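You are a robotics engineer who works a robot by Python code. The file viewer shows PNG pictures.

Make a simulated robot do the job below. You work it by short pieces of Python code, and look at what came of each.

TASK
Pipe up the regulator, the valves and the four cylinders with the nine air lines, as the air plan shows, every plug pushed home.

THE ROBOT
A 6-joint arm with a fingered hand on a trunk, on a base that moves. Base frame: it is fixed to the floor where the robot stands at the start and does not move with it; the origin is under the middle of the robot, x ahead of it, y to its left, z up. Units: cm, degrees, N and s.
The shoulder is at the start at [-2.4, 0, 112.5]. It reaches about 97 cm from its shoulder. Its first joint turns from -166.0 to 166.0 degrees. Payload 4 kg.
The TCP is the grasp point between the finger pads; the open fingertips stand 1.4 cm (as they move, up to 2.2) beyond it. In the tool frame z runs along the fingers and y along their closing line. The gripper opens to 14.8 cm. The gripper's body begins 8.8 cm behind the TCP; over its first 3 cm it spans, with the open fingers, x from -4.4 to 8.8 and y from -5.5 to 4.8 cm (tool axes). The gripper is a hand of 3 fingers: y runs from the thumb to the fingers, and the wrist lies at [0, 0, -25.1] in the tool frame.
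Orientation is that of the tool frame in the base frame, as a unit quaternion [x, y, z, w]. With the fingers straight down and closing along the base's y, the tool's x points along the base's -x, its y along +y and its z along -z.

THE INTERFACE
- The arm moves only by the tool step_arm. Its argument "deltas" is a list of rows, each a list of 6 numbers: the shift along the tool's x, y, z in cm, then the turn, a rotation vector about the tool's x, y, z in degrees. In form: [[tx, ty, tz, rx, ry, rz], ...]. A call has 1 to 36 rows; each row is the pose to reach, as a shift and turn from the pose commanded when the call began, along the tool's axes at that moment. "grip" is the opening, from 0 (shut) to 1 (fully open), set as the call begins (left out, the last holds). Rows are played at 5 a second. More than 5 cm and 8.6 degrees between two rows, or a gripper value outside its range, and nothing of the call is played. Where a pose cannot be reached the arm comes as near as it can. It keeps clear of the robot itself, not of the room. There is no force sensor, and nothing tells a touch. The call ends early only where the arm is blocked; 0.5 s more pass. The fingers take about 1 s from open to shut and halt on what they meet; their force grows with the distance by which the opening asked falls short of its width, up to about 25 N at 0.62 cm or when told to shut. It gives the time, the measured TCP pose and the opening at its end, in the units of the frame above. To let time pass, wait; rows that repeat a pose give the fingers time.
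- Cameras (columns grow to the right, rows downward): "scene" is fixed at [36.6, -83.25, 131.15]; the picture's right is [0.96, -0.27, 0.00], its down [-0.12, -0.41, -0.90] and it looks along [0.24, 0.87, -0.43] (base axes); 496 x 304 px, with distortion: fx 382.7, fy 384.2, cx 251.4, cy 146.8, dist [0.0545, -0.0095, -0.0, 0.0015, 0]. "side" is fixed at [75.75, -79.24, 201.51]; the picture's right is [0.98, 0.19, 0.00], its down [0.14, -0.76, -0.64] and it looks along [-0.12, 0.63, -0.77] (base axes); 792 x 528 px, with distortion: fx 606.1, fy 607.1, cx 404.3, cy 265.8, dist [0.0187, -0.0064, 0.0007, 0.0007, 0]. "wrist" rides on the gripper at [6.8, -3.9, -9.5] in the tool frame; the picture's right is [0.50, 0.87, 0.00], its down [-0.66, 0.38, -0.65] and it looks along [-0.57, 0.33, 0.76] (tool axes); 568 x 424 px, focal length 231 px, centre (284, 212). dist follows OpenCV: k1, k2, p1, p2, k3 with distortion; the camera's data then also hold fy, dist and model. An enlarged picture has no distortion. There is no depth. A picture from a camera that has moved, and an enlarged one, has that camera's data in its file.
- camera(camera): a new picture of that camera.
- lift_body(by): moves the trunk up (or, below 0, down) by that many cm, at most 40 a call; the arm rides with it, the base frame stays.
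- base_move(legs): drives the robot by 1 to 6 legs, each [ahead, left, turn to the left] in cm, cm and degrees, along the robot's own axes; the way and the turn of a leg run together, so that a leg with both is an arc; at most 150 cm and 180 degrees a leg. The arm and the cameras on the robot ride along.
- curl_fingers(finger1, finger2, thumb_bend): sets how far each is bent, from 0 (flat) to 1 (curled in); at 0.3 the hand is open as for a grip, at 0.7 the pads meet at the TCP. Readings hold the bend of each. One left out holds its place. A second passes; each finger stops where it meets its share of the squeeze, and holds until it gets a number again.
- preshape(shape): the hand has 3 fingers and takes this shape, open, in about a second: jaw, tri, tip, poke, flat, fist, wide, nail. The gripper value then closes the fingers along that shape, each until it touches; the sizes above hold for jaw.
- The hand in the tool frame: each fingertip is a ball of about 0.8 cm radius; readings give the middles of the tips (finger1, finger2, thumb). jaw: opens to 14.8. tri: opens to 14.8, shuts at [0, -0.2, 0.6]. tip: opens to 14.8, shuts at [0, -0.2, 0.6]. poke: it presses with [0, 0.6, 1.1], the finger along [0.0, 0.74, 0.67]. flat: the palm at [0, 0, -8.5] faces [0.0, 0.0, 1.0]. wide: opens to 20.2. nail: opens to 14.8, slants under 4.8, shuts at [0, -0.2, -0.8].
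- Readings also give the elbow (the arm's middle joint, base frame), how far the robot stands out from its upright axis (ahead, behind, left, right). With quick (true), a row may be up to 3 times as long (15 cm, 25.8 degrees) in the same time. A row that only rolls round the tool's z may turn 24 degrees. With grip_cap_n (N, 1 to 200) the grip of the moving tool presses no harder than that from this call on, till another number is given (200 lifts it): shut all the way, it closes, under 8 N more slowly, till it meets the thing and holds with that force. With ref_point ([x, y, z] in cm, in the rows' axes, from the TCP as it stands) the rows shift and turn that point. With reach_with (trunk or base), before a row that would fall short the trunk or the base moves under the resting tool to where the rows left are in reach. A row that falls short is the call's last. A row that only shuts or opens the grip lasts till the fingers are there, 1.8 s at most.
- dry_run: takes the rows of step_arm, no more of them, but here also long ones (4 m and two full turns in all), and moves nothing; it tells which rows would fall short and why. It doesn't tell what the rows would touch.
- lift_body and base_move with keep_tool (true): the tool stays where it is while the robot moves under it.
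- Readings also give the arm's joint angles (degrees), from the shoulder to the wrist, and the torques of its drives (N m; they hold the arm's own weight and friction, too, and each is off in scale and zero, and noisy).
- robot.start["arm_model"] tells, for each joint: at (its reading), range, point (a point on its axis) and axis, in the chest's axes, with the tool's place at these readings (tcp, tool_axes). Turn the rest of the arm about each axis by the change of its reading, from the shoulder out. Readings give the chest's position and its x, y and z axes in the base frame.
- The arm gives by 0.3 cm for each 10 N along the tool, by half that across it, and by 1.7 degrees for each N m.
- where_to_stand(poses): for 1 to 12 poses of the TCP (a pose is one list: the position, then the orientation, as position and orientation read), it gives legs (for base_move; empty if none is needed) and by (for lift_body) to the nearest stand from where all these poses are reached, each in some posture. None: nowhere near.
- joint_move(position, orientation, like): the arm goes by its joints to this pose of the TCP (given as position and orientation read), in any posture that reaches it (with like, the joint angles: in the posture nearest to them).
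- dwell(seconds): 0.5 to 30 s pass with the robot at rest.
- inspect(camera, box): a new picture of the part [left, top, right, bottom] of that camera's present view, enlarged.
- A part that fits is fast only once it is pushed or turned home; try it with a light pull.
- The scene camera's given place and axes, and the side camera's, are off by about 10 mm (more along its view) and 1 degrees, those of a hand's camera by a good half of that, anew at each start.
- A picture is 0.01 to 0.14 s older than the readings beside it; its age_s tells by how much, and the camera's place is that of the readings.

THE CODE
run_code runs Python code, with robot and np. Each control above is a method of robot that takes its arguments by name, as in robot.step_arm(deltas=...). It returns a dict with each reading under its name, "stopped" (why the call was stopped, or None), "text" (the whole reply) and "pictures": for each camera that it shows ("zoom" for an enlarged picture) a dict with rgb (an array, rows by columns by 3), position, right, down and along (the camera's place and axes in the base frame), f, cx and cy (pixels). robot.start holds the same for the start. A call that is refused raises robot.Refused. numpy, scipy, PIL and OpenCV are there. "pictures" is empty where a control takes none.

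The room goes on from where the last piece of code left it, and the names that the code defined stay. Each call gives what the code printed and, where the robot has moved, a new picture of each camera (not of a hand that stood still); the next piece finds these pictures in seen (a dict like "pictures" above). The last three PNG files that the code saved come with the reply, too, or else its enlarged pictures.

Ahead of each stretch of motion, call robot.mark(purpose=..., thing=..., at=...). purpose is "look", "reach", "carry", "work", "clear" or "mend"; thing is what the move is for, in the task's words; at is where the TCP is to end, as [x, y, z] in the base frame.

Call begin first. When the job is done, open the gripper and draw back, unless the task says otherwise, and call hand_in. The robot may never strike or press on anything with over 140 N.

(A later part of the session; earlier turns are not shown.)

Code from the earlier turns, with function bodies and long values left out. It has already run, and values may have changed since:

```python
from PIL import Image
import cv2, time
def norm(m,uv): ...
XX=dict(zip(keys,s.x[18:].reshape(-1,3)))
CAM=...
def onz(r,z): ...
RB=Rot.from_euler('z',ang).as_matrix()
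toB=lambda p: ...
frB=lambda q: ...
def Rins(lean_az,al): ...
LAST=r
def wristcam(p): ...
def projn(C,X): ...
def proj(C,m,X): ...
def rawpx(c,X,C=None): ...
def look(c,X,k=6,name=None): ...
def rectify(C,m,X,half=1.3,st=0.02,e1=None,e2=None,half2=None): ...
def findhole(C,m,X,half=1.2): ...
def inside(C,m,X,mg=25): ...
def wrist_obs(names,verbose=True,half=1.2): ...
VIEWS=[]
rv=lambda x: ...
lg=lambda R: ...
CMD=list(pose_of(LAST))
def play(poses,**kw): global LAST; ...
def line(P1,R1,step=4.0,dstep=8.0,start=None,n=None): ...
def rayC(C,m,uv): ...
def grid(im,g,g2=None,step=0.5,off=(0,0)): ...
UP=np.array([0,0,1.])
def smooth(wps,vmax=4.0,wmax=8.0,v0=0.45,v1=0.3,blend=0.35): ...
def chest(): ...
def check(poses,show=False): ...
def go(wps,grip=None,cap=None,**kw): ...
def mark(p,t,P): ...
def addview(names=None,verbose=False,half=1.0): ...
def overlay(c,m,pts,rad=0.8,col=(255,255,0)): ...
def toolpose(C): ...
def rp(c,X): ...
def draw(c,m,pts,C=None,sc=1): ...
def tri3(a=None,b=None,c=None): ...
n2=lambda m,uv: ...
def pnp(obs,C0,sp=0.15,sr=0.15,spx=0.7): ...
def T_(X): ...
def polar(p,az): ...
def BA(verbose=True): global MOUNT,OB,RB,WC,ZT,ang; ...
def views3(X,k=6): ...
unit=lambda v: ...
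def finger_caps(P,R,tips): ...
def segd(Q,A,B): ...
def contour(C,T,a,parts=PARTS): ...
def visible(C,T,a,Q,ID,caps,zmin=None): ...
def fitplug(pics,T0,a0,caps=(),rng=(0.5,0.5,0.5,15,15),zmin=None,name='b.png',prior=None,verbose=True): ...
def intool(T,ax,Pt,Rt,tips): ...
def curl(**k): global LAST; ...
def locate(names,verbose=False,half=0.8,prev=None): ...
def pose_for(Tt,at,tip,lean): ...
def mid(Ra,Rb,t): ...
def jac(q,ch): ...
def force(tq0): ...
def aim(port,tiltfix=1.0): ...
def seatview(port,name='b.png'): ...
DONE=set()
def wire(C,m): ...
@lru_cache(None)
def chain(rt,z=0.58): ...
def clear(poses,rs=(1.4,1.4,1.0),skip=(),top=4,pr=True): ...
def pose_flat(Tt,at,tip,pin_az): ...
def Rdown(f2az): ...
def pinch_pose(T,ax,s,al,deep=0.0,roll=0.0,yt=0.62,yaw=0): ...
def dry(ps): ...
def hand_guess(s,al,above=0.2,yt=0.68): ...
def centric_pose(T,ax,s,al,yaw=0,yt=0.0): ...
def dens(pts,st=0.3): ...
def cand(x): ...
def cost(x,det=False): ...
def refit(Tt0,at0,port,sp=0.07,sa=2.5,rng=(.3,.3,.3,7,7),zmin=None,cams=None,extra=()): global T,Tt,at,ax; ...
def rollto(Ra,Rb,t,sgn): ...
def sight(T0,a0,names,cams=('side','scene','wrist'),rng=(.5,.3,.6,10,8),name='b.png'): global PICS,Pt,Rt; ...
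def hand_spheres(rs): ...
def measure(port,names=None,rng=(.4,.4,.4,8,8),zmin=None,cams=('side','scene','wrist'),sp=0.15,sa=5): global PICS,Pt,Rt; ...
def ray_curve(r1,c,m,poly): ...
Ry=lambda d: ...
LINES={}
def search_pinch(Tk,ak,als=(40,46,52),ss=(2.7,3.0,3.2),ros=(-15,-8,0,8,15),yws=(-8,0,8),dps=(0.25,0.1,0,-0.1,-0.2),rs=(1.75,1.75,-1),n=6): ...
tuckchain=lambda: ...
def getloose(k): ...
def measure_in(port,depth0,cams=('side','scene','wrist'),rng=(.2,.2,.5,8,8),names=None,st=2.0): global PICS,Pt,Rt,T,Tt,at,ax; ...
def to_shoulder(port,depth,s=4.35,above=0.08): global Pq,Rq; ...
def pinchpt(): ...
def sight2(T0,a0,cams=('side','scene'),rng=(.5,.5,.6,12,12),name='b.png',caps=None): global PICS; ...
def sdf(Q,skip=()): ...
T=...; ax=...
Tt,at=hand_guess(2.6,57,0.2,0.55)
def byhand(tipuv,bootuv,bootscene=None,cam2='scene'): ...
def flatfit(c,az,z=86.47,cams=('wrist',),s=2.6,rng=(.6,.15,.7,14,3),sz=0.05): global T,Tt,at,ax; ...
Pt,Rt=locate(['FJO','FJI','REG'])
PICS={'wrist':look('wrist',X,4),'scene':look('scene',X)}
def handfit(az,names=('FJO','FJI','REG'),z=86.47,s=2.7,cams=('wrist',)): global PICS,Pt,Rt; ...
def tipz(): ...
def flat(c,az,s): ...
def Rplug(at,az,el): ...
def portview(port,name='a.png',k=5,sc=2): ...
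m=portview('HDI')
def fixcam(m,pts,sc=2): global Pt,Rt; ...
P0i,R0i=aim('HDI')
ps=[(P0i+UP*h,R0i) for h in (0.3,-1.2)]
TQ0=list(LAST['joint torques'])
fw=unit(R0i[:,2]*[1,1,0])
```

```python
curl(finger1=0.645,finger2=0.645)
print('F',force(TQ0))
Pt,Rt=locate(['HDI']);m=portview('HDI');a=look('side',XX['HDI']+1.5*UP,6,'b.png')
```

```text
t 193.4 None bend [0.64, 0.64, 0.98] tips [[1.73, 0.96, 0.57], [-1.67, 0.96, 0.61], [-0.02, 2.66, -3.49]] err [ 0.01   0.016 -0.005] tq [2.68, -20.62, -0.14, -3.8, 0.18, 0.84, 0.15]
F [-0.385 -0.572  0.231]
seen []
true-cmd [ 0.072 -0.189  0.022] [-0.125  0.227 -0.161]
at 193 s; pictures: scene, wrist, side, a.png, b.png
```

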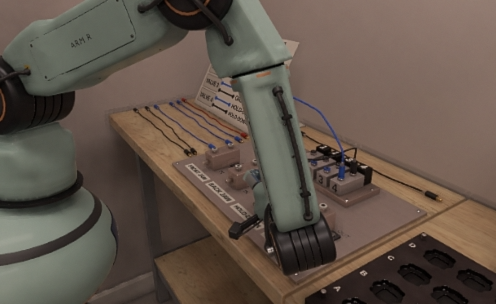

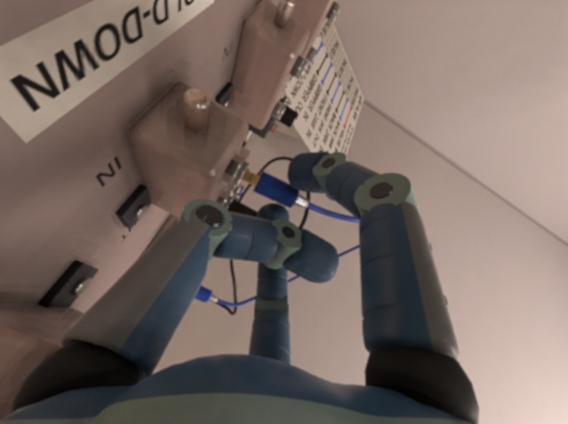

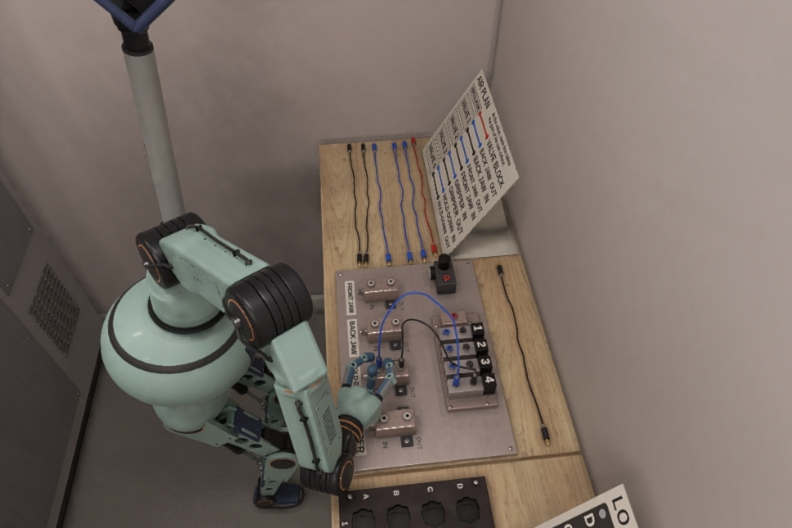

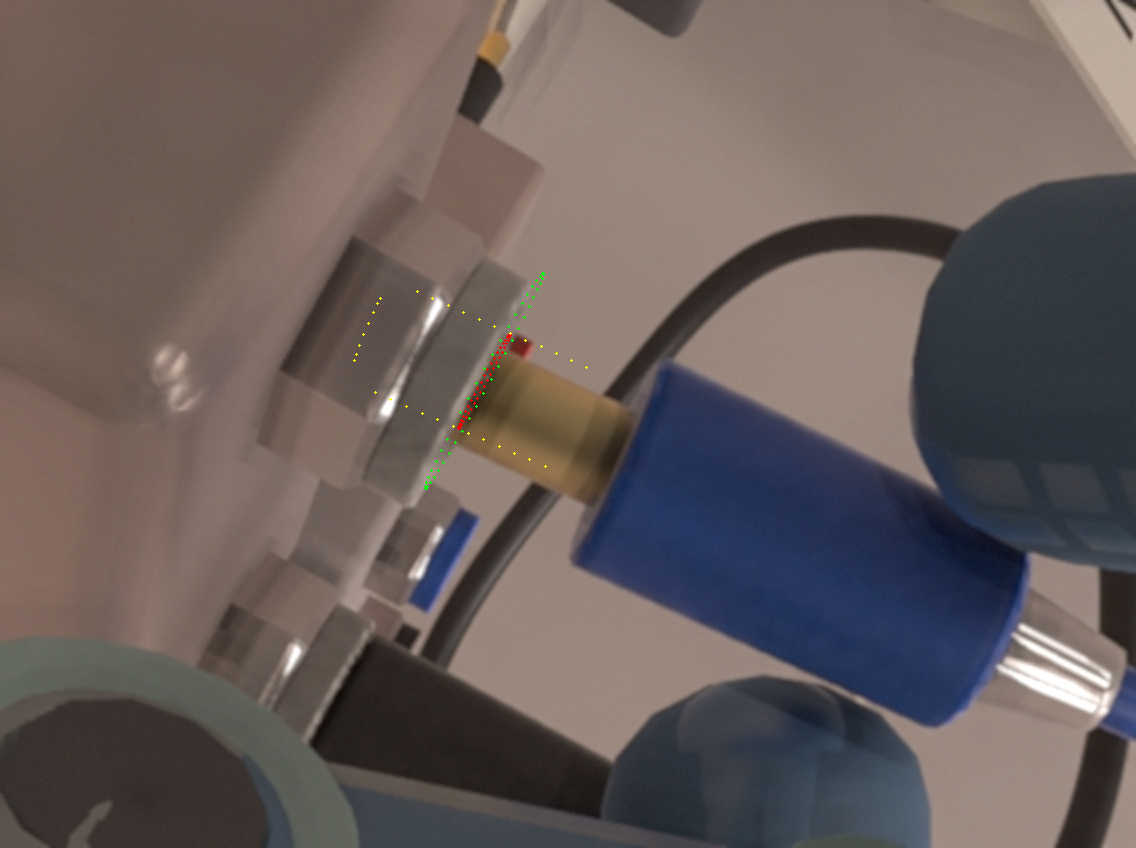

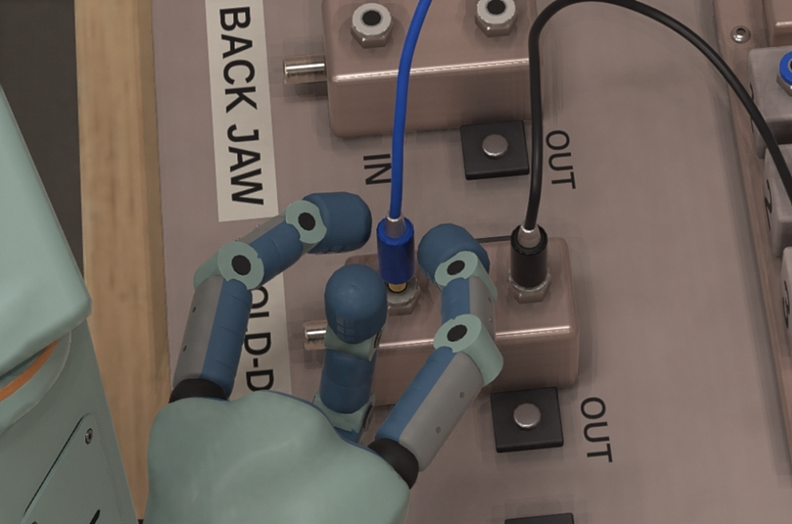

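```python
fixcam(m,{'HDI':(476,390)})
def fit_in(port,depth0,cams=('side','wrist'),rng=(.2,.2,.25,6,6),st=3.0):
    global T,ax,Tt,at,PICS
    X=XX[port]+0.8*UP;PICS={c:(look(c,X) if c!='wrist' else look(c,X,4)) for c in cams}
    caps=[(A,B,r-0.12) for A,B,r in finger_caps(Pt,Rt,LAST['fingertips'])]
    def prior(T,a):
        q=T+a*((XX[port][2]-0.15-T[2])/a[2]);return (np.linalg.norm((q-XX[port])[:2])/0.06)**2+0.5*(np.degrees(np.linalg.norm(a[:2]))/st)**2
    T,ax=fitplug([(CAM[c],PICS[c]) for c in cams],XX[port]-depth0*UP,UP,caps,rng=rng,zmin=XX[port][2]+.08,prior=prior)
    Tt,at=intool(T,ax,Pt,Rt,LAST['fingertips']);print('tip-port',(T-XX[port])@RB,'tilt',np.degrees(ax@RB)[:2])
fit_in('HDI',0.42,st=6)
def shoulder_pose(port,lean,al=58,s=4.3,above=0.0):
    hw=RB@np.array([np.cos(np.radians(lean)),np.sin(np.radians(lean)),0]);_,a_=hand_guess(s,al);_,R=pose_for(np.zeros(3),a_,np.zeros(3),lean)
    return T+s*ax+above*hw-R@np.array([0,0.55,0.5])-(Pt-CMD[0]),R
Pq,Rq=shoulder_pose('HDI',-113,62)
ps=smooth([(Pq,Rq)],wmax=7);check(ps);clear(ps,(1.9,1.9,-1),skip=('portHDI','lineb2'));print((Pq-CMD[0])@RB)
```

```text
{'HDI': array([ 0.018, -0.021])} true-cmd [ 0.038 -0.135  0.036]
fit x [0.063 0.031 0.051 5.033 0.692] score [0.38, 0.41] n [45, 63] tip(B) [  0.018 -22.441  90.465] axis(B) [0.012 0.088 0.996]
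tip in tool [-0.174 -2.108  1.069] axis [ 0.039  0.995 -0.093] alpha 84.67606006170813
  s 3.17 dist 1.79 x 1.78 above 0.21
  s 3.04 dist 1.62 x -1.61 above 0.17
  s 5.17 dist 4.10 x -0.05 above 4.09
tip-port [ 0.017 -0.042 -0.365] tilt [0.69  5.014]
rows 5 ik err 0.00 min [  53.   41.    0.  105.   55.   80. -166.] max [  55.   52.    0.  109.   59.   92. -161.] end [  53.   41.    0.  109.   55.   80. -161.]
clear: f2d-plugHDO 1.51 @4 | f2d-linek1 1.62 @4 | thp-GR 2.04 @0 | thm-HD 2.15 @0
[0.2   0.286 1.767]
at 193 s; pictures: b.png
```

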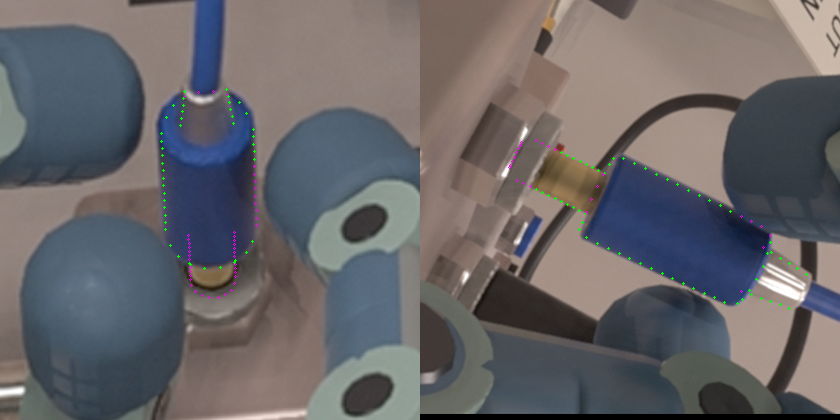

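```python
mark('work','blue line plug in HOLD-DOWN IN: press it home by its shoulder',Pq)
play(ps);TQ0=list(LAST['joint torques'])
Pt,Rt=locate(['BJI','BJO','FJI','FJO','V3b','V2b','V1b','VB','REG']);m=portview('HDI')
fit_in('HDI',0.37,st=6)
def pinchpt(s=4.3):
    d=Pt+Rt@np.array([0,0.55,0.5])-T;fw=unit(Rt[:,2]*[1,1,0]);w=d-(d@ax)*ax;print('pinch point: s %.2f above %.2f side %.2f'%(d@ax,-w@fw,w@np.cross(UP,fw)));return d
pinchpt()
```

```text
t 194.9 stopped None TCP(B) [ -0.206 -22.62   94.63 ] err [ 0.035 -0.046  0.168] [-0.104  0.272 -0.169] gap 3.24
  tips [[1.61, 0.91, 0.64], [-1.67, 0.96, 0.61], [-0.02, 2.66, -3.49]] q [53.2, 41.0, 0.0, 109.4, 55.3, 80.4, -160.9] tq [2.23, -18.57, -0.37, -3.88, 0.28, 0.6, 0.04]
seen ['BJI', 'BJO', 'FJI']
pnp 3 maxerr 0.17 bad []
true-cmd [ 0.076 -0.174  0.089] [-0.015  0.274 -0.026]
fit x [ 0.115  0.014 -0.016  5.948  1.291] score [0.43, 0.37] n [28, 66] tip(B) [ -0.012 -22.408  90.45 ] axis(B) [0.022 0.103 0.994]
tip in tool [-0.026 -3.441  2.262] axis [ 0.024  0.926 -0.377] alpha 67.84381249460075
  s 4.68 dist 1.53 x 1.52 above -0.14
  s 4.66 dist 1.76 x -1.76 above -0.13
  s 7.82 dist 3.03 x -0.18 above 3.02
tip-port [-0.012 -0.009 -0.38 ] tilt [1.284 5.915]
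pinch point: s 4.36 above 0.13 side -0.08
at 195 s; pictures: scene, wrist, side, a.png, b.png
```

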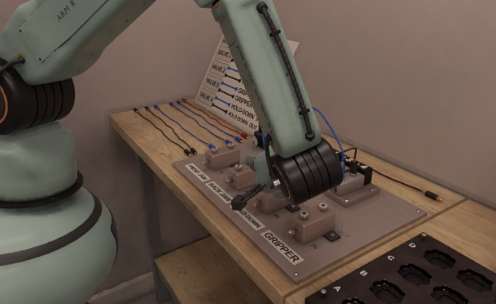

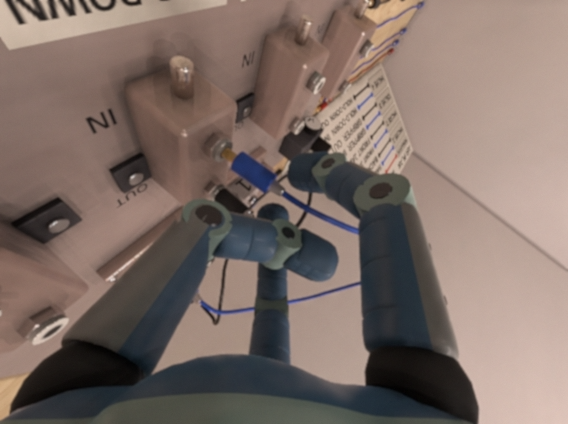

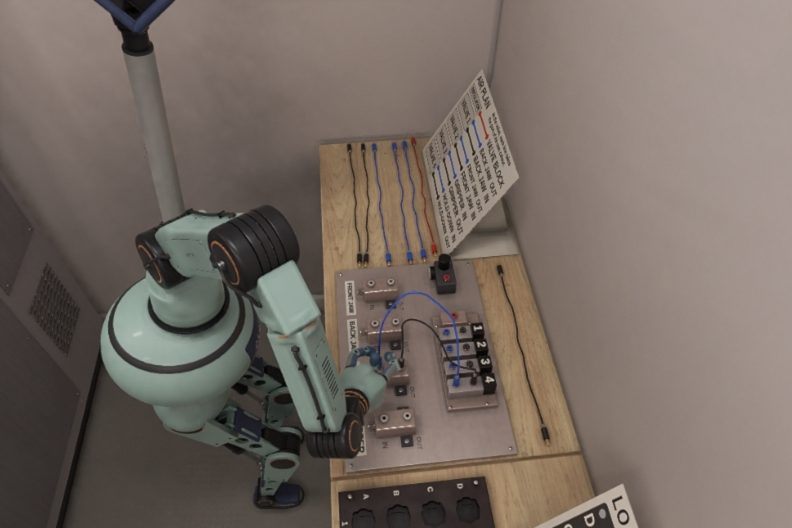

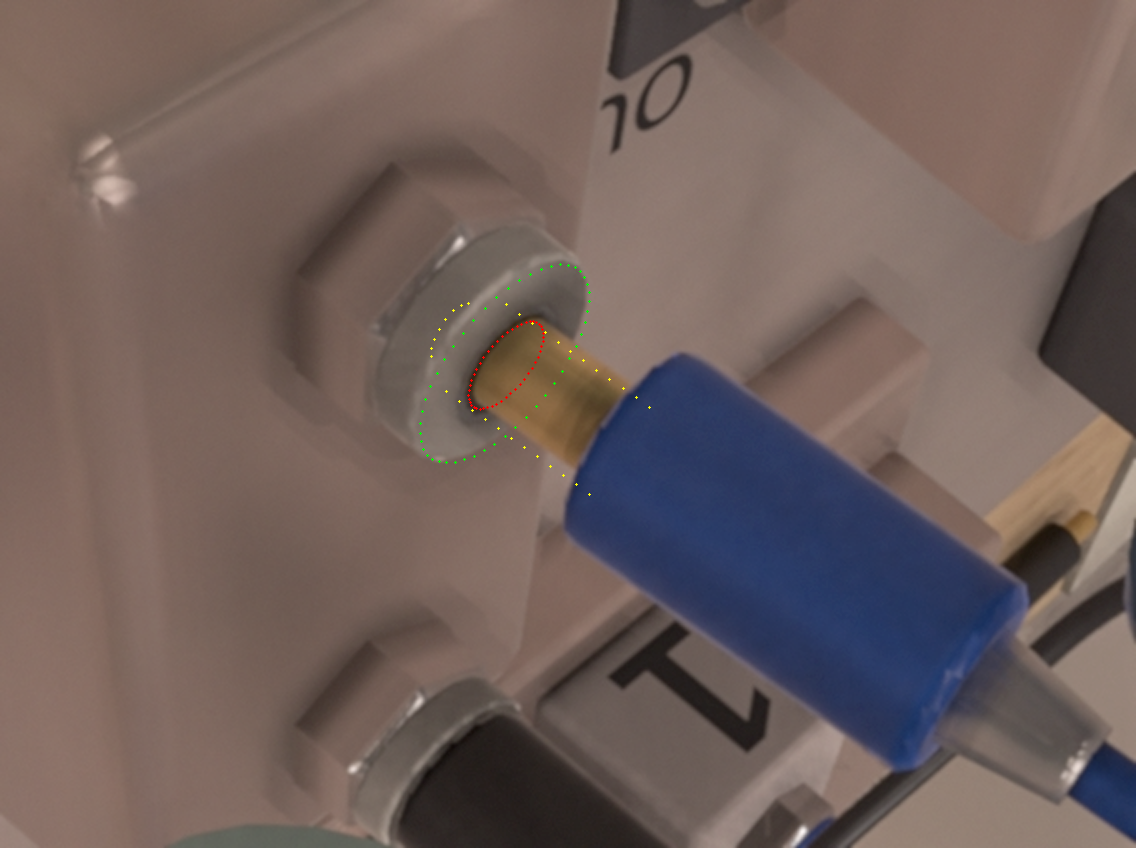

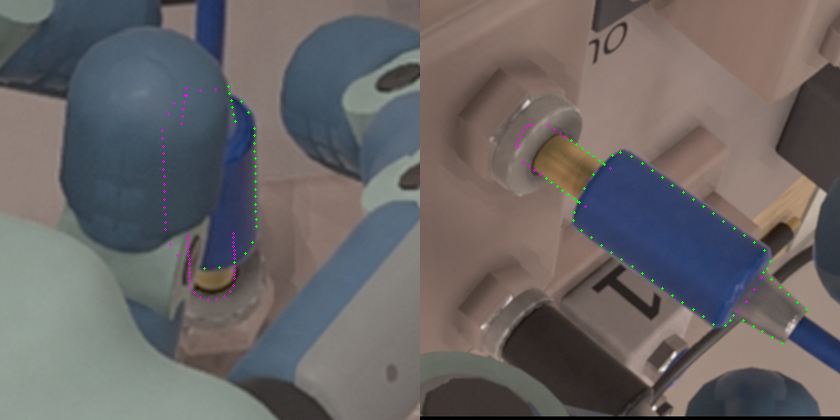

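```python
fw=unit(Rq[:,2]*[1,1,0])
Pq=CMD[0]+0.25*fw-0.08*UP+0.05*np.cross(UP,fw)
play([(Pq,Rq)])
curl(finger1=0.76,finger2=0.76)
print('F',force(TQ0))
back=-(ax*[1,1,0])*4.0
play([(Pq+UP*h+back*b,Rq) for h,b in ((-0.1,0.7),(-0.4,1),(-0.75,1),(-1.0,1))])
print('F',force(TQ0))
Pt,Rt=locate(['BJI','BJO','FJI','FJO']);fit_in('HDI',0.8,cams=('wrist',),rng=(.2,.2,.45,6,6))
```

```text
t 195.6 stopped None TCP(B) [ -0.107 -22.399  94.38 ] err [ 0.082 -0.075 -0.002] [-0.104  0.272 -0.169] gap 3.24
  tips [[1.61, 0.91, 0.64], [-1.67, 0.96, 0.61], [-0.02, 2.66, -3.49]] q [53.0, 41.1, 0.0, 109.8, 55.6, 80.2, -161.1] tq [2.12, -19.51, -0.16, -4.3, 0.27, 0.68, 0.08]
t 196.7 None bend [0.71, 0.72, 1.0] tips [[0.76, 0.19, 0.19], [-0.66, 0.15, 0.26], [-0.02, 2.63, -3.78]] err [-0.037 -0.122  0.148] tq [2.17, -17.32, 0.0, -3.96, -0.1, -0.22, 0.08]
F [0.563 0.648 3.595]
t 198.0 stopped None TCP(B) [ -0.312 -22.796  93.77 ] err [-0.033 -0.059  0.388] [ 0.062 -0.019 -0.031] gap 3.14
  tips [[0.81, 0.69, 0.29], [-0.71, 0.75, 0.26], [-0.02, 2.63, -3.78]] q [53.2, 42.2, 0.0, 109.0, 55.5, 80.3, -161.6] tq [2.03, -13.55, -0.32, -3.49, -1.0, -2.53, 0.11]
F [ 1.366  1.305 14.247]
seen ['BJI', 'BJO', 'FJI']
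pnp 3 maxerr 0.36 bad []
true-cmd [ 0.033 -0.083  0.504] [ 0.214  0.102 -0.102]
fit x [-0.023  0.011  0.128 -1.096  0.866] score [0.4] n [37] tip(B) [ -0.007 -22.399  90.158] axis(B) [ 0.015 -0.019  1.   ]
tip in tool [-0.067 -3.071  2.167] axis [-0.018  0.879 -0.477] alpha 61.49461628761733
  s 4.18 dist 0.96 x 0.95 above -0.15
  s 4.28 dist 0.58 x -0.56 above -0.15
  s 7.85 dist 2.51 x 0.19 above 2.50
tip-port [-0.007  0.    -0.672] tilt [ 0.866 -1.095]
at 198 s; pictures: scene, wrist, side, b.png
```

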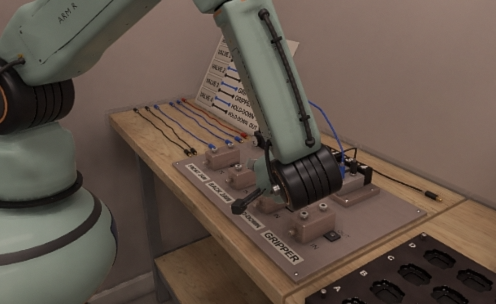

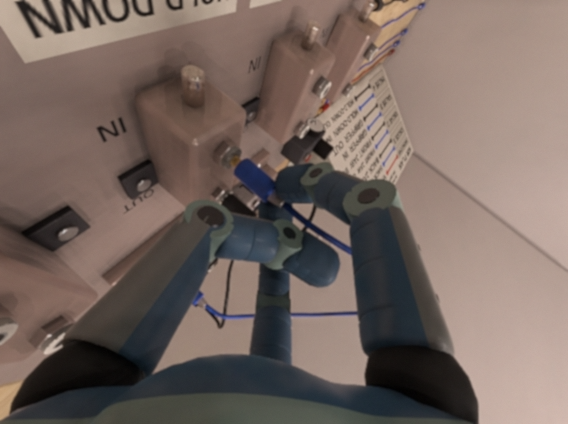

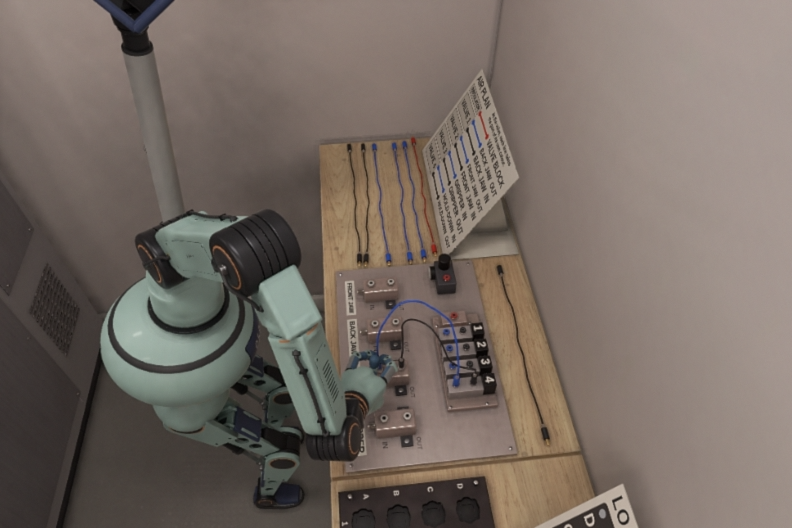

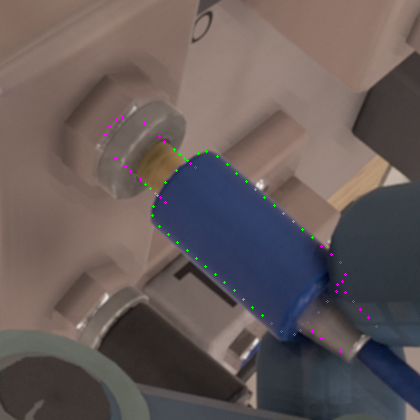

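```python
Pq=Pq+back+RB@[0.1,0.08,0]
play([(Pq+UP*h,Rq) for h in (-1.15,-1.45,-1.7)])
print('F',force(TQ0))
seatview('HDI')
```

```text
t 199.2 stopped None TCP(B) [ -0.22  -22.459  93.27 ] err [-0.04   0.198  0.588] [ 0.251  0.038 -0.229] gap 3.06
  tips [[0.81, 0.69, 0.29], [-0.71, 0.75, 0.26], [-0.03, 2.73, -3.75]] q [53.0, 43.1, 0.0, 108.9, 55.9, 79.8, -162.2] tq [2.71, -13.17, -0.16, -2.88, -1.07, -2.81, 0.09]
F [ 1.803  1.453 15.408]
at 199 s; pictures: scene, wrist, side, b.png
```

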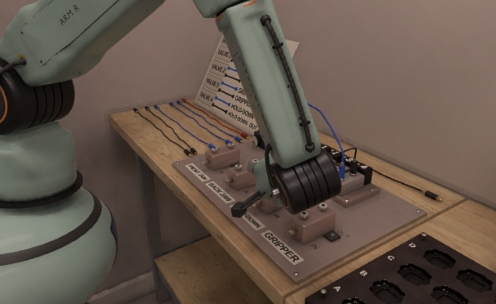

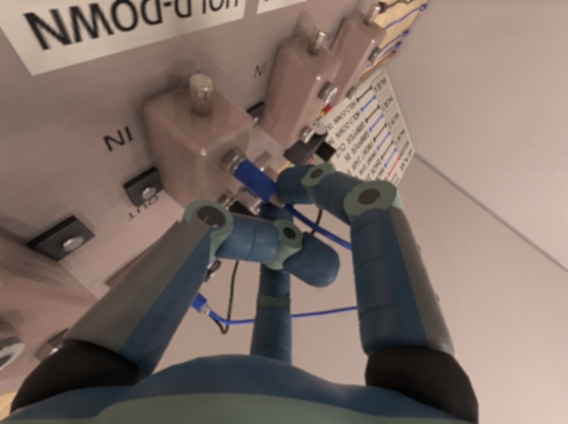

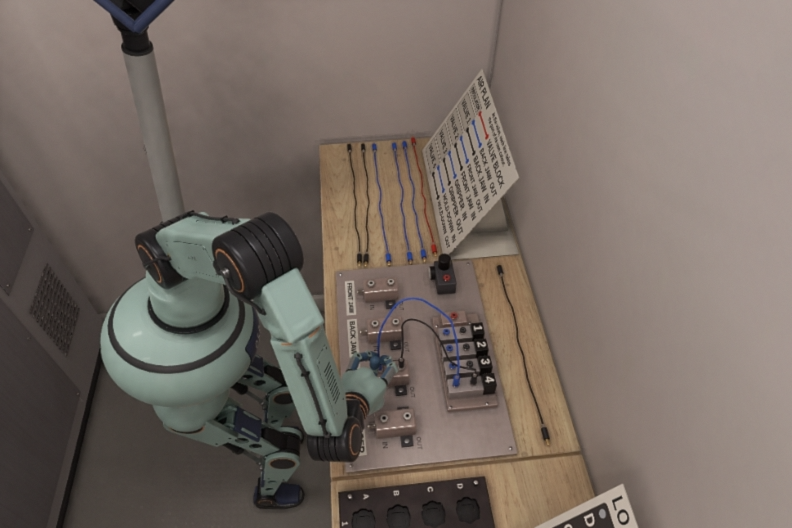

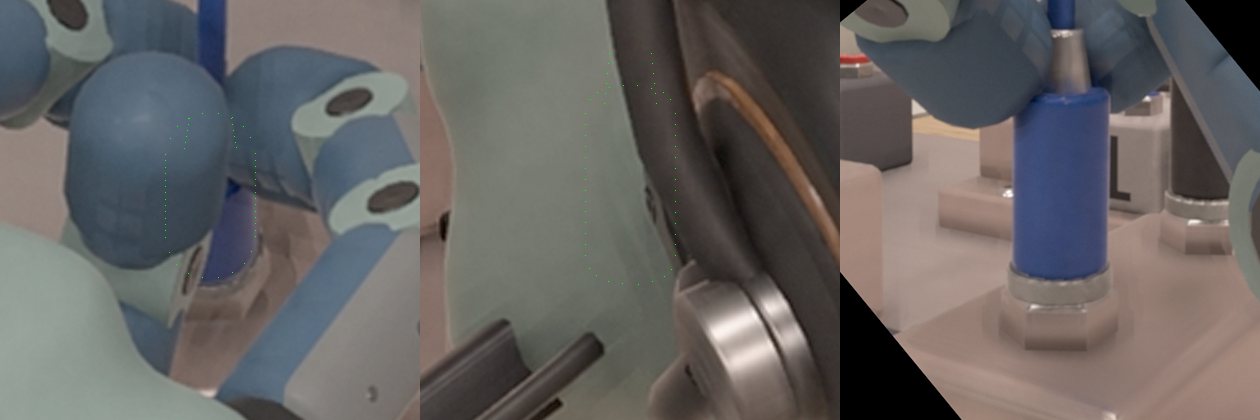

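```python
play([(Pq+UP*h,Rq) for h in (-1.95,)]);print('F',force(TQ0));seatview('HDI','a.png')
play([(Pq+UP*h,Rq) for h in (-1.3,-0.7,-0.45)]);print('F',force(TQ0));seatview('HDI','b.png')
a=look('side',frB([15,-18,90]),2.6,'c.png')
```

```text
t 199.8 stopped None TCP(B) [ -0.207 -22.724  92.95 ] err [-0.027 -0.067  0.518] [ 0.399 -0.015 -0.231] gap 3.05
  tips [[0.73, 0.85, 0.24], [-0.64, 0.83, 0.32], [-0.05, 2.66, -3.79]] q [53.0, 43.4, 0.0, 108.6, 55.9, 79.8, -162.3] tq [2.6, -12.17, -0.15, -3.18, -1.21, -3.61, 0.04]
F [ 1.519  2.183 18.707]
t 200.9 stopped None TCP(B) [ -0.014 -22.469  93.86 ] err [ 0.166  0.188 -0.072] [ 0.058  0.255 -0.014] gap 3.33
  tips [[0.8, 0.15, 0.24], [-0.76, 0.11, 0.11], [-0.05, 2.66, -3.79]] q [52.9, 41.9, 0.0, 109.3, 55.7, 80.0, -161.4] tq [4.68, -19.89, -0.11, -5.98, 0.29, 0.95, 0.12]
F [ 2.661  5.922 -4.915]
at 201 s; pictures: scene, wrist, side, a.png, b.png, c.png
```

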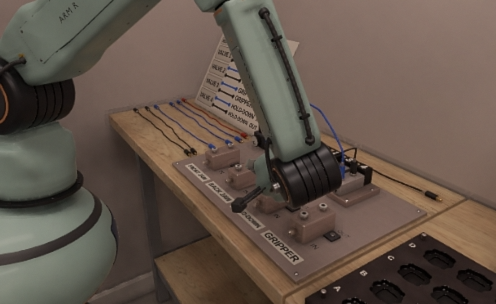

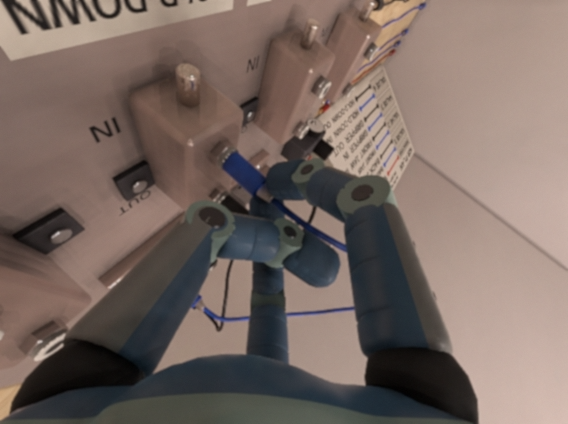

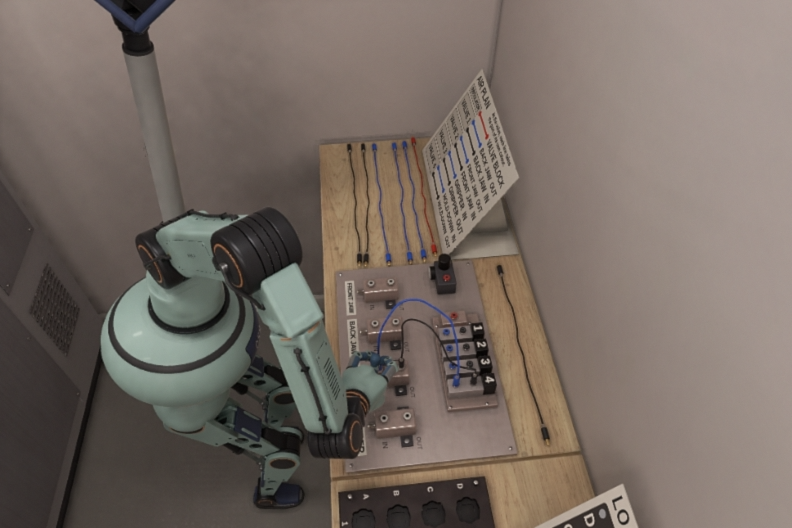

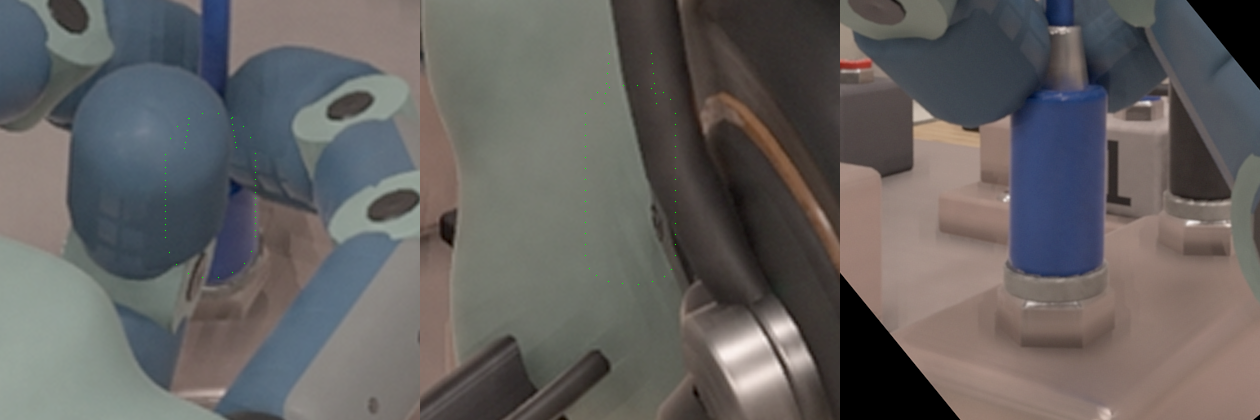

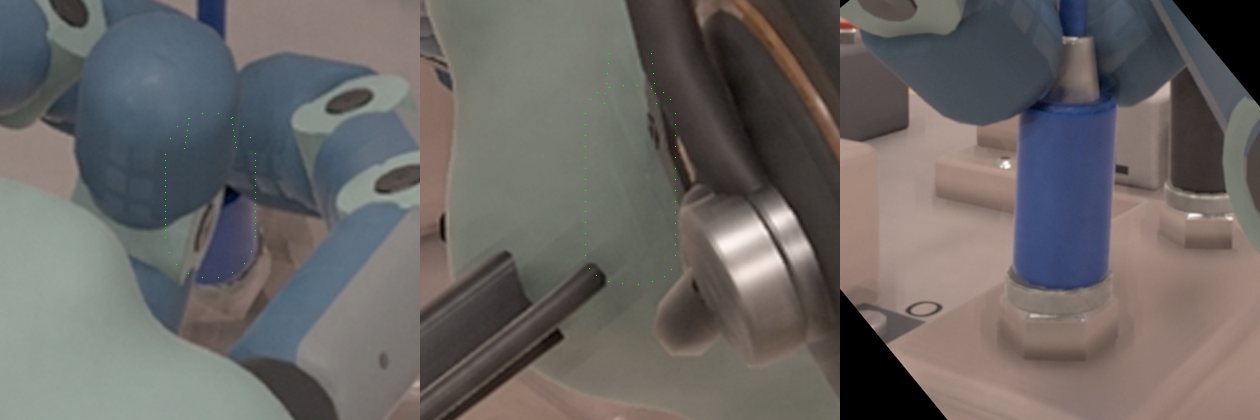

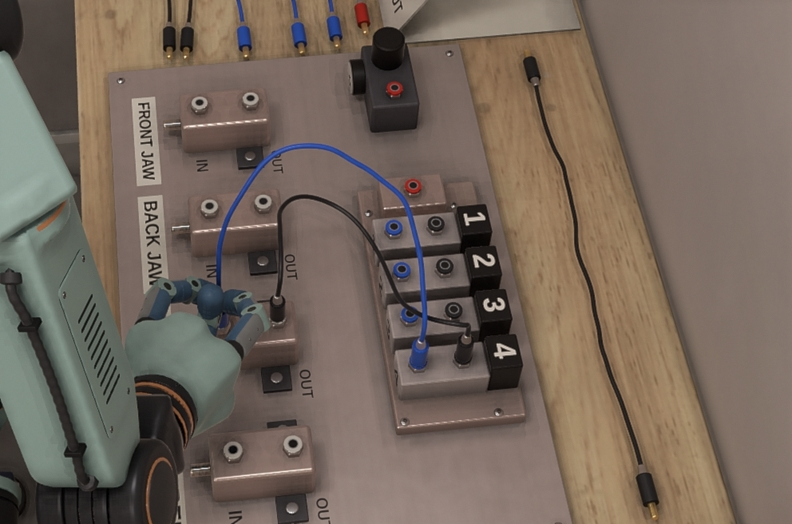

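```python
DONE.add('HDI')
t0=onz(rayC(CAM['side'],a,(655,517)),85.68);t1=onz(rayC(CAM['side'],a,(642,465)),85.68);print(toB(t0),toB(t1))
Tk,ak=sight2(t0,unit(t1-t0),name='b.png',rng=(.5,.3,.6,10,5))
t0=onz(rayC(CAM['side'],a,(528,52)),85.68);t1=onz(rayC(CAM['side'],a,(535,88)),85.68);print(toB(t0),toB(t1))
T2,a2=sight2(t0,unit(t1-t0),name=None,rng=(.5,.3,.8,10,5))
X=frB([9,-17,98]);PA=look('side',X,3.2,'a.png');PB=look('scene',X,3.2);Image.fromarray(cv2.resize(PB['rgb'],None,fx=2,fy=2,interpolation=cv2.INTER_CUBIC)).save('c.png')
```

```text
[ 32.124 -40.29   85.68 ] [ 32.215 -35.978  85.68 ]
fit x [-0.026 -0.026 -0.132 -1.188 -0.134] score [0.42, 0.5] n [82, 80] tip(B) [ 32.121 -40.422  85.657] axis(B) [ 0.     1.    -0.002]
[32.074  6.758 85.68 ] [31.812  2.338 85.68 ]
fit x [ 0.043 -0.029 -0.222 -4.587 -1.737] score [0.42, 0.12] n [78, 74] tip(B) [31.948  6.983 85.687] axis(B) [ 0.021 -0.999 -0.03 ]
at 201 s; pictures: b.png, a.png, c.png
```

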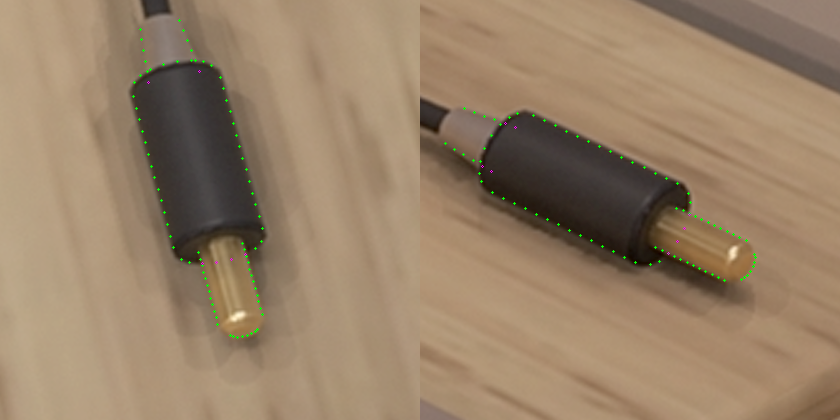

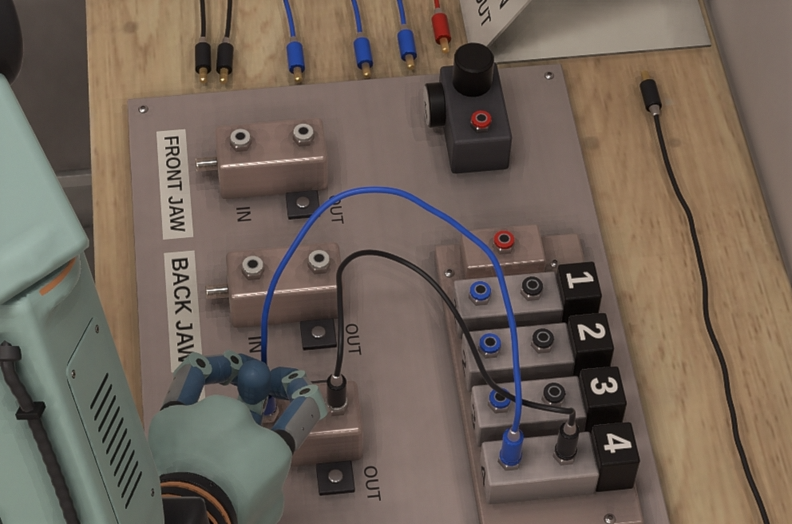

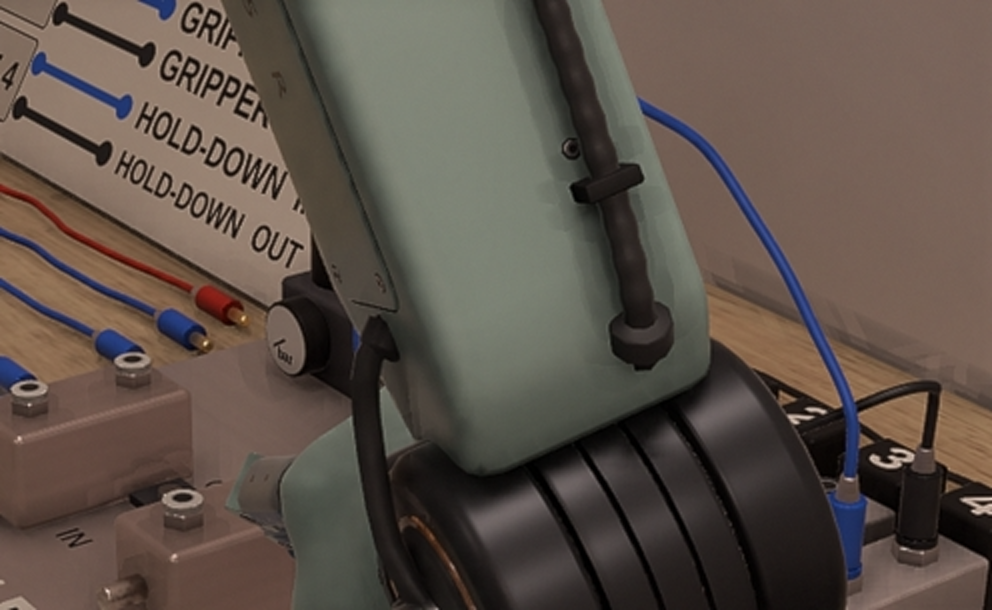

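```python
LINES['b2']=dens([(15.3,-27.6,94.1),(15.3,-26.5,98),(14.8,-23,103),(13,-20,106),(8,-17,107),(3,-18,104),(0.5,-21,99),(0,-22.4,94.1)],0.4)
for ro in (0,3,-3):
    P,R=pinch_pose(Tk,ak,2.9,54,-0.1,ro,0.65,2);print(ro,toB(P-25.1*R[:,2]),end=' ');clear([(P,R)],(1.85,1.85,-1),skip=('table',))
Pp,Rp=pinch_pose(Tk,ak,2.9,54,-0.1,0,0.65,2)
Ra=CMD[1].copy();P0=CMD[0].copy()
wps=[(P0-2.5*Ra[:,2]+0.5*UP,Ra),(frB([3,-33,100]),mid(Ra,Rp,0.2)),(frB([17,-39,100]),mid(Ra,Rp,0.55)),(frB([29,-38.5,95]),mid(Ra,Rp,0.9)),(Pp+2.2*UP,Rp)]
ps=smooth(wps);print(check(ps));clear(ps[1:],(1.85,1.85,-1),top=6)
```

```text
0 [ 31.615 -22.948 106.825] clear: wrist-25-wall 0.98 @0 | f1m-board 2.28 @0 | f1m-plate 4.04 @0 | f1p-sol4 4.49 @0
3 [ 30.506 -22.987 106.796] clear: f2m-wall 1.59 @0 | f1m-board 2.09 @0 | f1m-plate 3.87 @0 | f1p-sol4 4.17 @0
-3 [ 32.725 -22.91  106.796] clear: wrist-25-wall -0.12 @0 | f1m-board 2.45 @0 | f1m-plate 4.23 @0 | f1p-sol4 4.75 @0
rows 16 ik err 0.00 min [  15.   35.    0.   34.  -37.   59. -160.] max [ 55.  69.   0. 108.  54.  82. -91.] end [ 15.  69.   0.  34. -37.  63. -91.]
True
clear: wrist-25-wall 0.98 @14 | f1dT-table 1.86 @14 | f1dT-lineb2 2.72 @0 | f1dT-plugHDI 2.87 @0 | f1d-board 3.49 @14 | f2dT-plugHDO 4.44 @0
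at 201 s; pictures: none, as the robot has not moved
```

```python
Pp,Rp=pinch_pose(Tk,ak,2.9,54,-0.1,2,0.65,1.5)
wps=[(P0-2.5*Ra[:,2]+0.5*UP,Ra),(frB([3,-33,100]),mid(Ra,Rp,0.2)),(frB([17,-39,100]),mid(Ra,Rp,0.55)),(frB([29,-38.5,95]),mid(Ra,Rp,0.9)),(Pp+2.2*UP,Rp)]
ps=smooth(wps);assert check(ps)
mark('clear','blue line plug in HOLD-DOWN IN',wps[0][0])
curl(finger1=0.645,finger2=0.645)
mark('reach','rear black line, near plug',Pp)
play(ps)
T,ax=sight(Tk,ak,['GRI','GRO','V3k','V3b','V2k'],rng=(.4,.3,.4,6,5));print(tipz())
```

```text
rows 16 ik err 0.00 min [  15.   35.    0.   39.  -38.   57. -160.] max [ 55.  67.   0. 108.  54.  82. -88.] end [ 15.  67.   0.  39. -38.  60. -88.]
t 202.2 None bend [0.64, 0.64, 0.99] tips [[1.75, 1.01, 0.6], [-1.67, 0.87, 0.55], [-0.07, 2.72, -3.52]] err [ 0.049 -0.09  -0.052] tq [2.59, -18.94, -0.36, -4.41, 0.27, 0.73, 0.08]
t 205.9 stopped None TCP(B) [ 32.104 -37.706  88.8  ] err [0.008 0.036 0.047] [ 0.289 -0.067 -0.172] gap 3.2
  tips [[1.56, 1.05, 0.62], [-1.67, 0.87, 0.55], [-0.1, 2.64, -3.47]] q [15.1, 67.1, 0.0, 38.3, -37.4, 60.3, -88.2] tq [1.19, -27.63, -0.15, -8.54, -0.68, -0.16, 0.12]
seen []
true-cmd [-0.102  0.05  -0.111] [ 0.187  0.045 -0.266]
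fit x [ 0.022 -0.014  0.014 -0.272 -0.649] score [0.41, 0.49, 0.15] n [71, 68, 60] tip(B) [ 32.149 -40.408  85.657] axis(B) [-0.005  1.    -0.014]
[87.63 87.91]
at 206 s; pictures: scene, wrist, side, b.png
```

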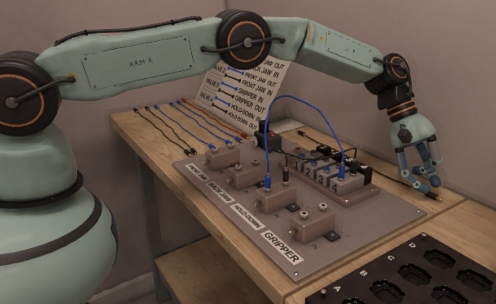

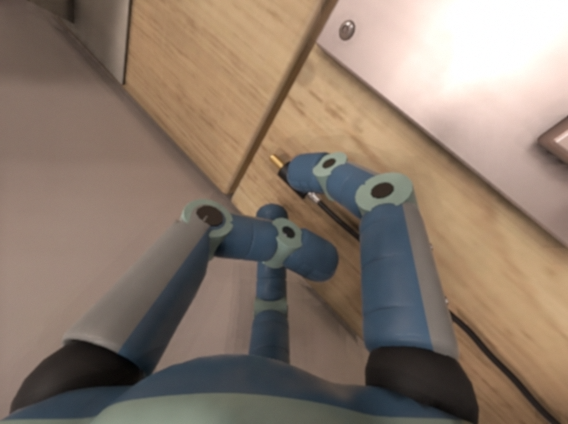

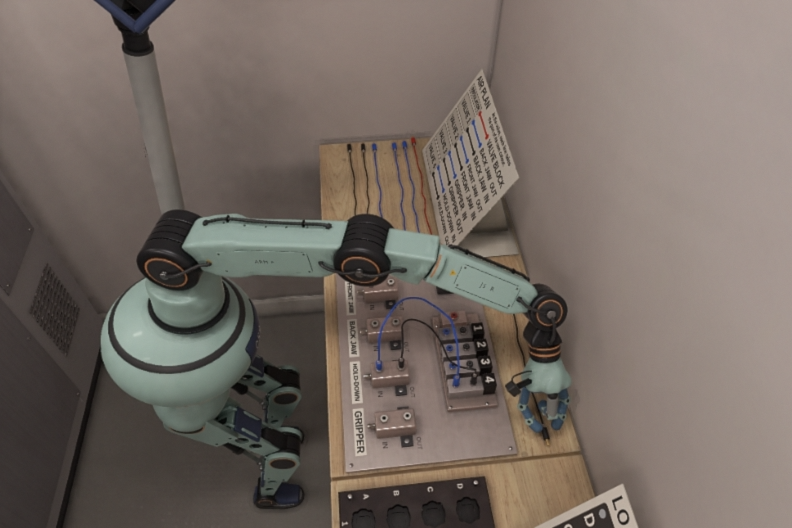

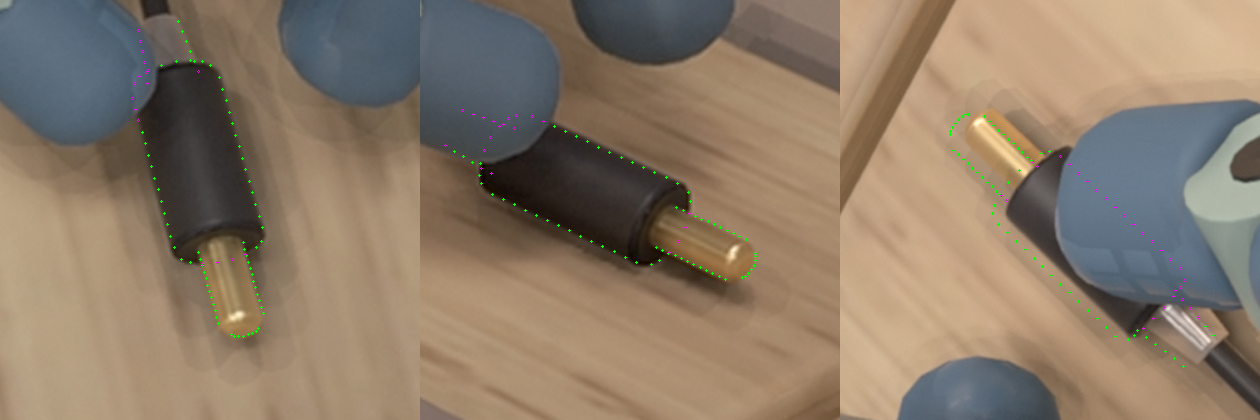

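```python
flatfit(T+2.6*ax,90,z=85.66,rng=(.4,.15,.4,5,3))
def pick(s=2.9,al=54,roll=0,yaw=0,deep=0.05,du=0,names=('FJO','FJI','REG'),z=85.66):
    """from the hover: down onto the surface, pinch, report"""
    global Pp,Rp,TQ0
    TQ0=list(LAST['joint torques']);off=Pt-CMD[0]
    a_=unit(ax*[1,1,0]);Pp,Rp=pinch_pose(np.r_[T[:2],z],a_,s,al,deep,roll,0.65,yaw);Pp=Pp-off+RB@[du,0,0]
    h0=CMD[0][2]-Pp[2]
    play([(Pp+UP*h,Rp) for h in (h0*0.62,0.55,0.15,0)]);print('F',force(TQ0),tipz())
    curl(finger1=0.76,finger2=0.76,thumb_bend=0.98);print('F',force(TQ0),tipz())
    b=a_@RB;handfit(np.degrees(np.arctan2(b[1],b[0])),names,z=z,s=s)
pick(2.85,54,1.0,0,0.0,names=('GRI',))
```

```text
fit x [-0.194  0.006  0.161  0.    -0.035] score [0.36] n [58] tip(B) [ 31.943 -40.247  85.667] axis(B) [ 0.     1.    -0.001]
tip in tool [ 0.207 -0.324  3.904] axis [-0.021  0.81  -0.586] alpha 54.13978419087675
  s 3.01 dist 2.34 x 1.42 above 1.86
  s 2.97 dist 2.71 x -1.81 above 2.02
  s 6.73 dist 4.24 x -0.16 above 4.24
az 89.99961701487314
t 207.1 stopped None TCP(B) [ 32.1   -37.579  86.84 ] err [0.069 0.088 0.267] [-0.21   0.021  0.004] gap 3.28
  tips [[1.57, 0.78, 0.51], [-1.54, 0.83, 0.59], [-0.1, 2.64, -3.47]] q [14.8, 71.6, 0.0, 32.2, -37.2, 63.4, -88.5] tq [1.35, -22.31, -0.1, -5.94, 0.14, -0.16, 0.04]
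F [-0.03   0.663  7.091] [85.94 85.9 ]
t 208.0 None bend [0.68, 0.68, 1.0] tips [[1.15, 0.44, 0.47], [-1.25, 0.63, 0.47], [-0.1, 2.64, -3.47]] err [ 0.076 -0.029  0.157] tq [0.78, -26.33, -0.06, -7.55, -0.29, -0.14, 0.03]
F [ 0.131 -0.595  2.079] [86.07 86.  ]
seen []
true-cmd [ 0.01  -0.115 -0.084] [-0.116  0.105 -0.089]
fit x [-0.035  0.003  0.127 -1.086  0.127] score [0.37] n [60] tip(B) [ 32.039 -40.476  85.66 ] axis(B) [-0.019  1.     0.002]
tip in tool [ 0.011 -1.688  2.258] axis [ 0.02   0.806 -0.591] alpha 53.74746484412931
  s 2.80 dist 1.10 x 1.08 above 0.18
  s 2.90 dist 1.32 x -1.32 above 0.07
  s 6.87 dist 2.07 x -0.25 above 2.06
az 91.08580104513997
at 208 s; pictures: scene, wrist, side, b.png
```

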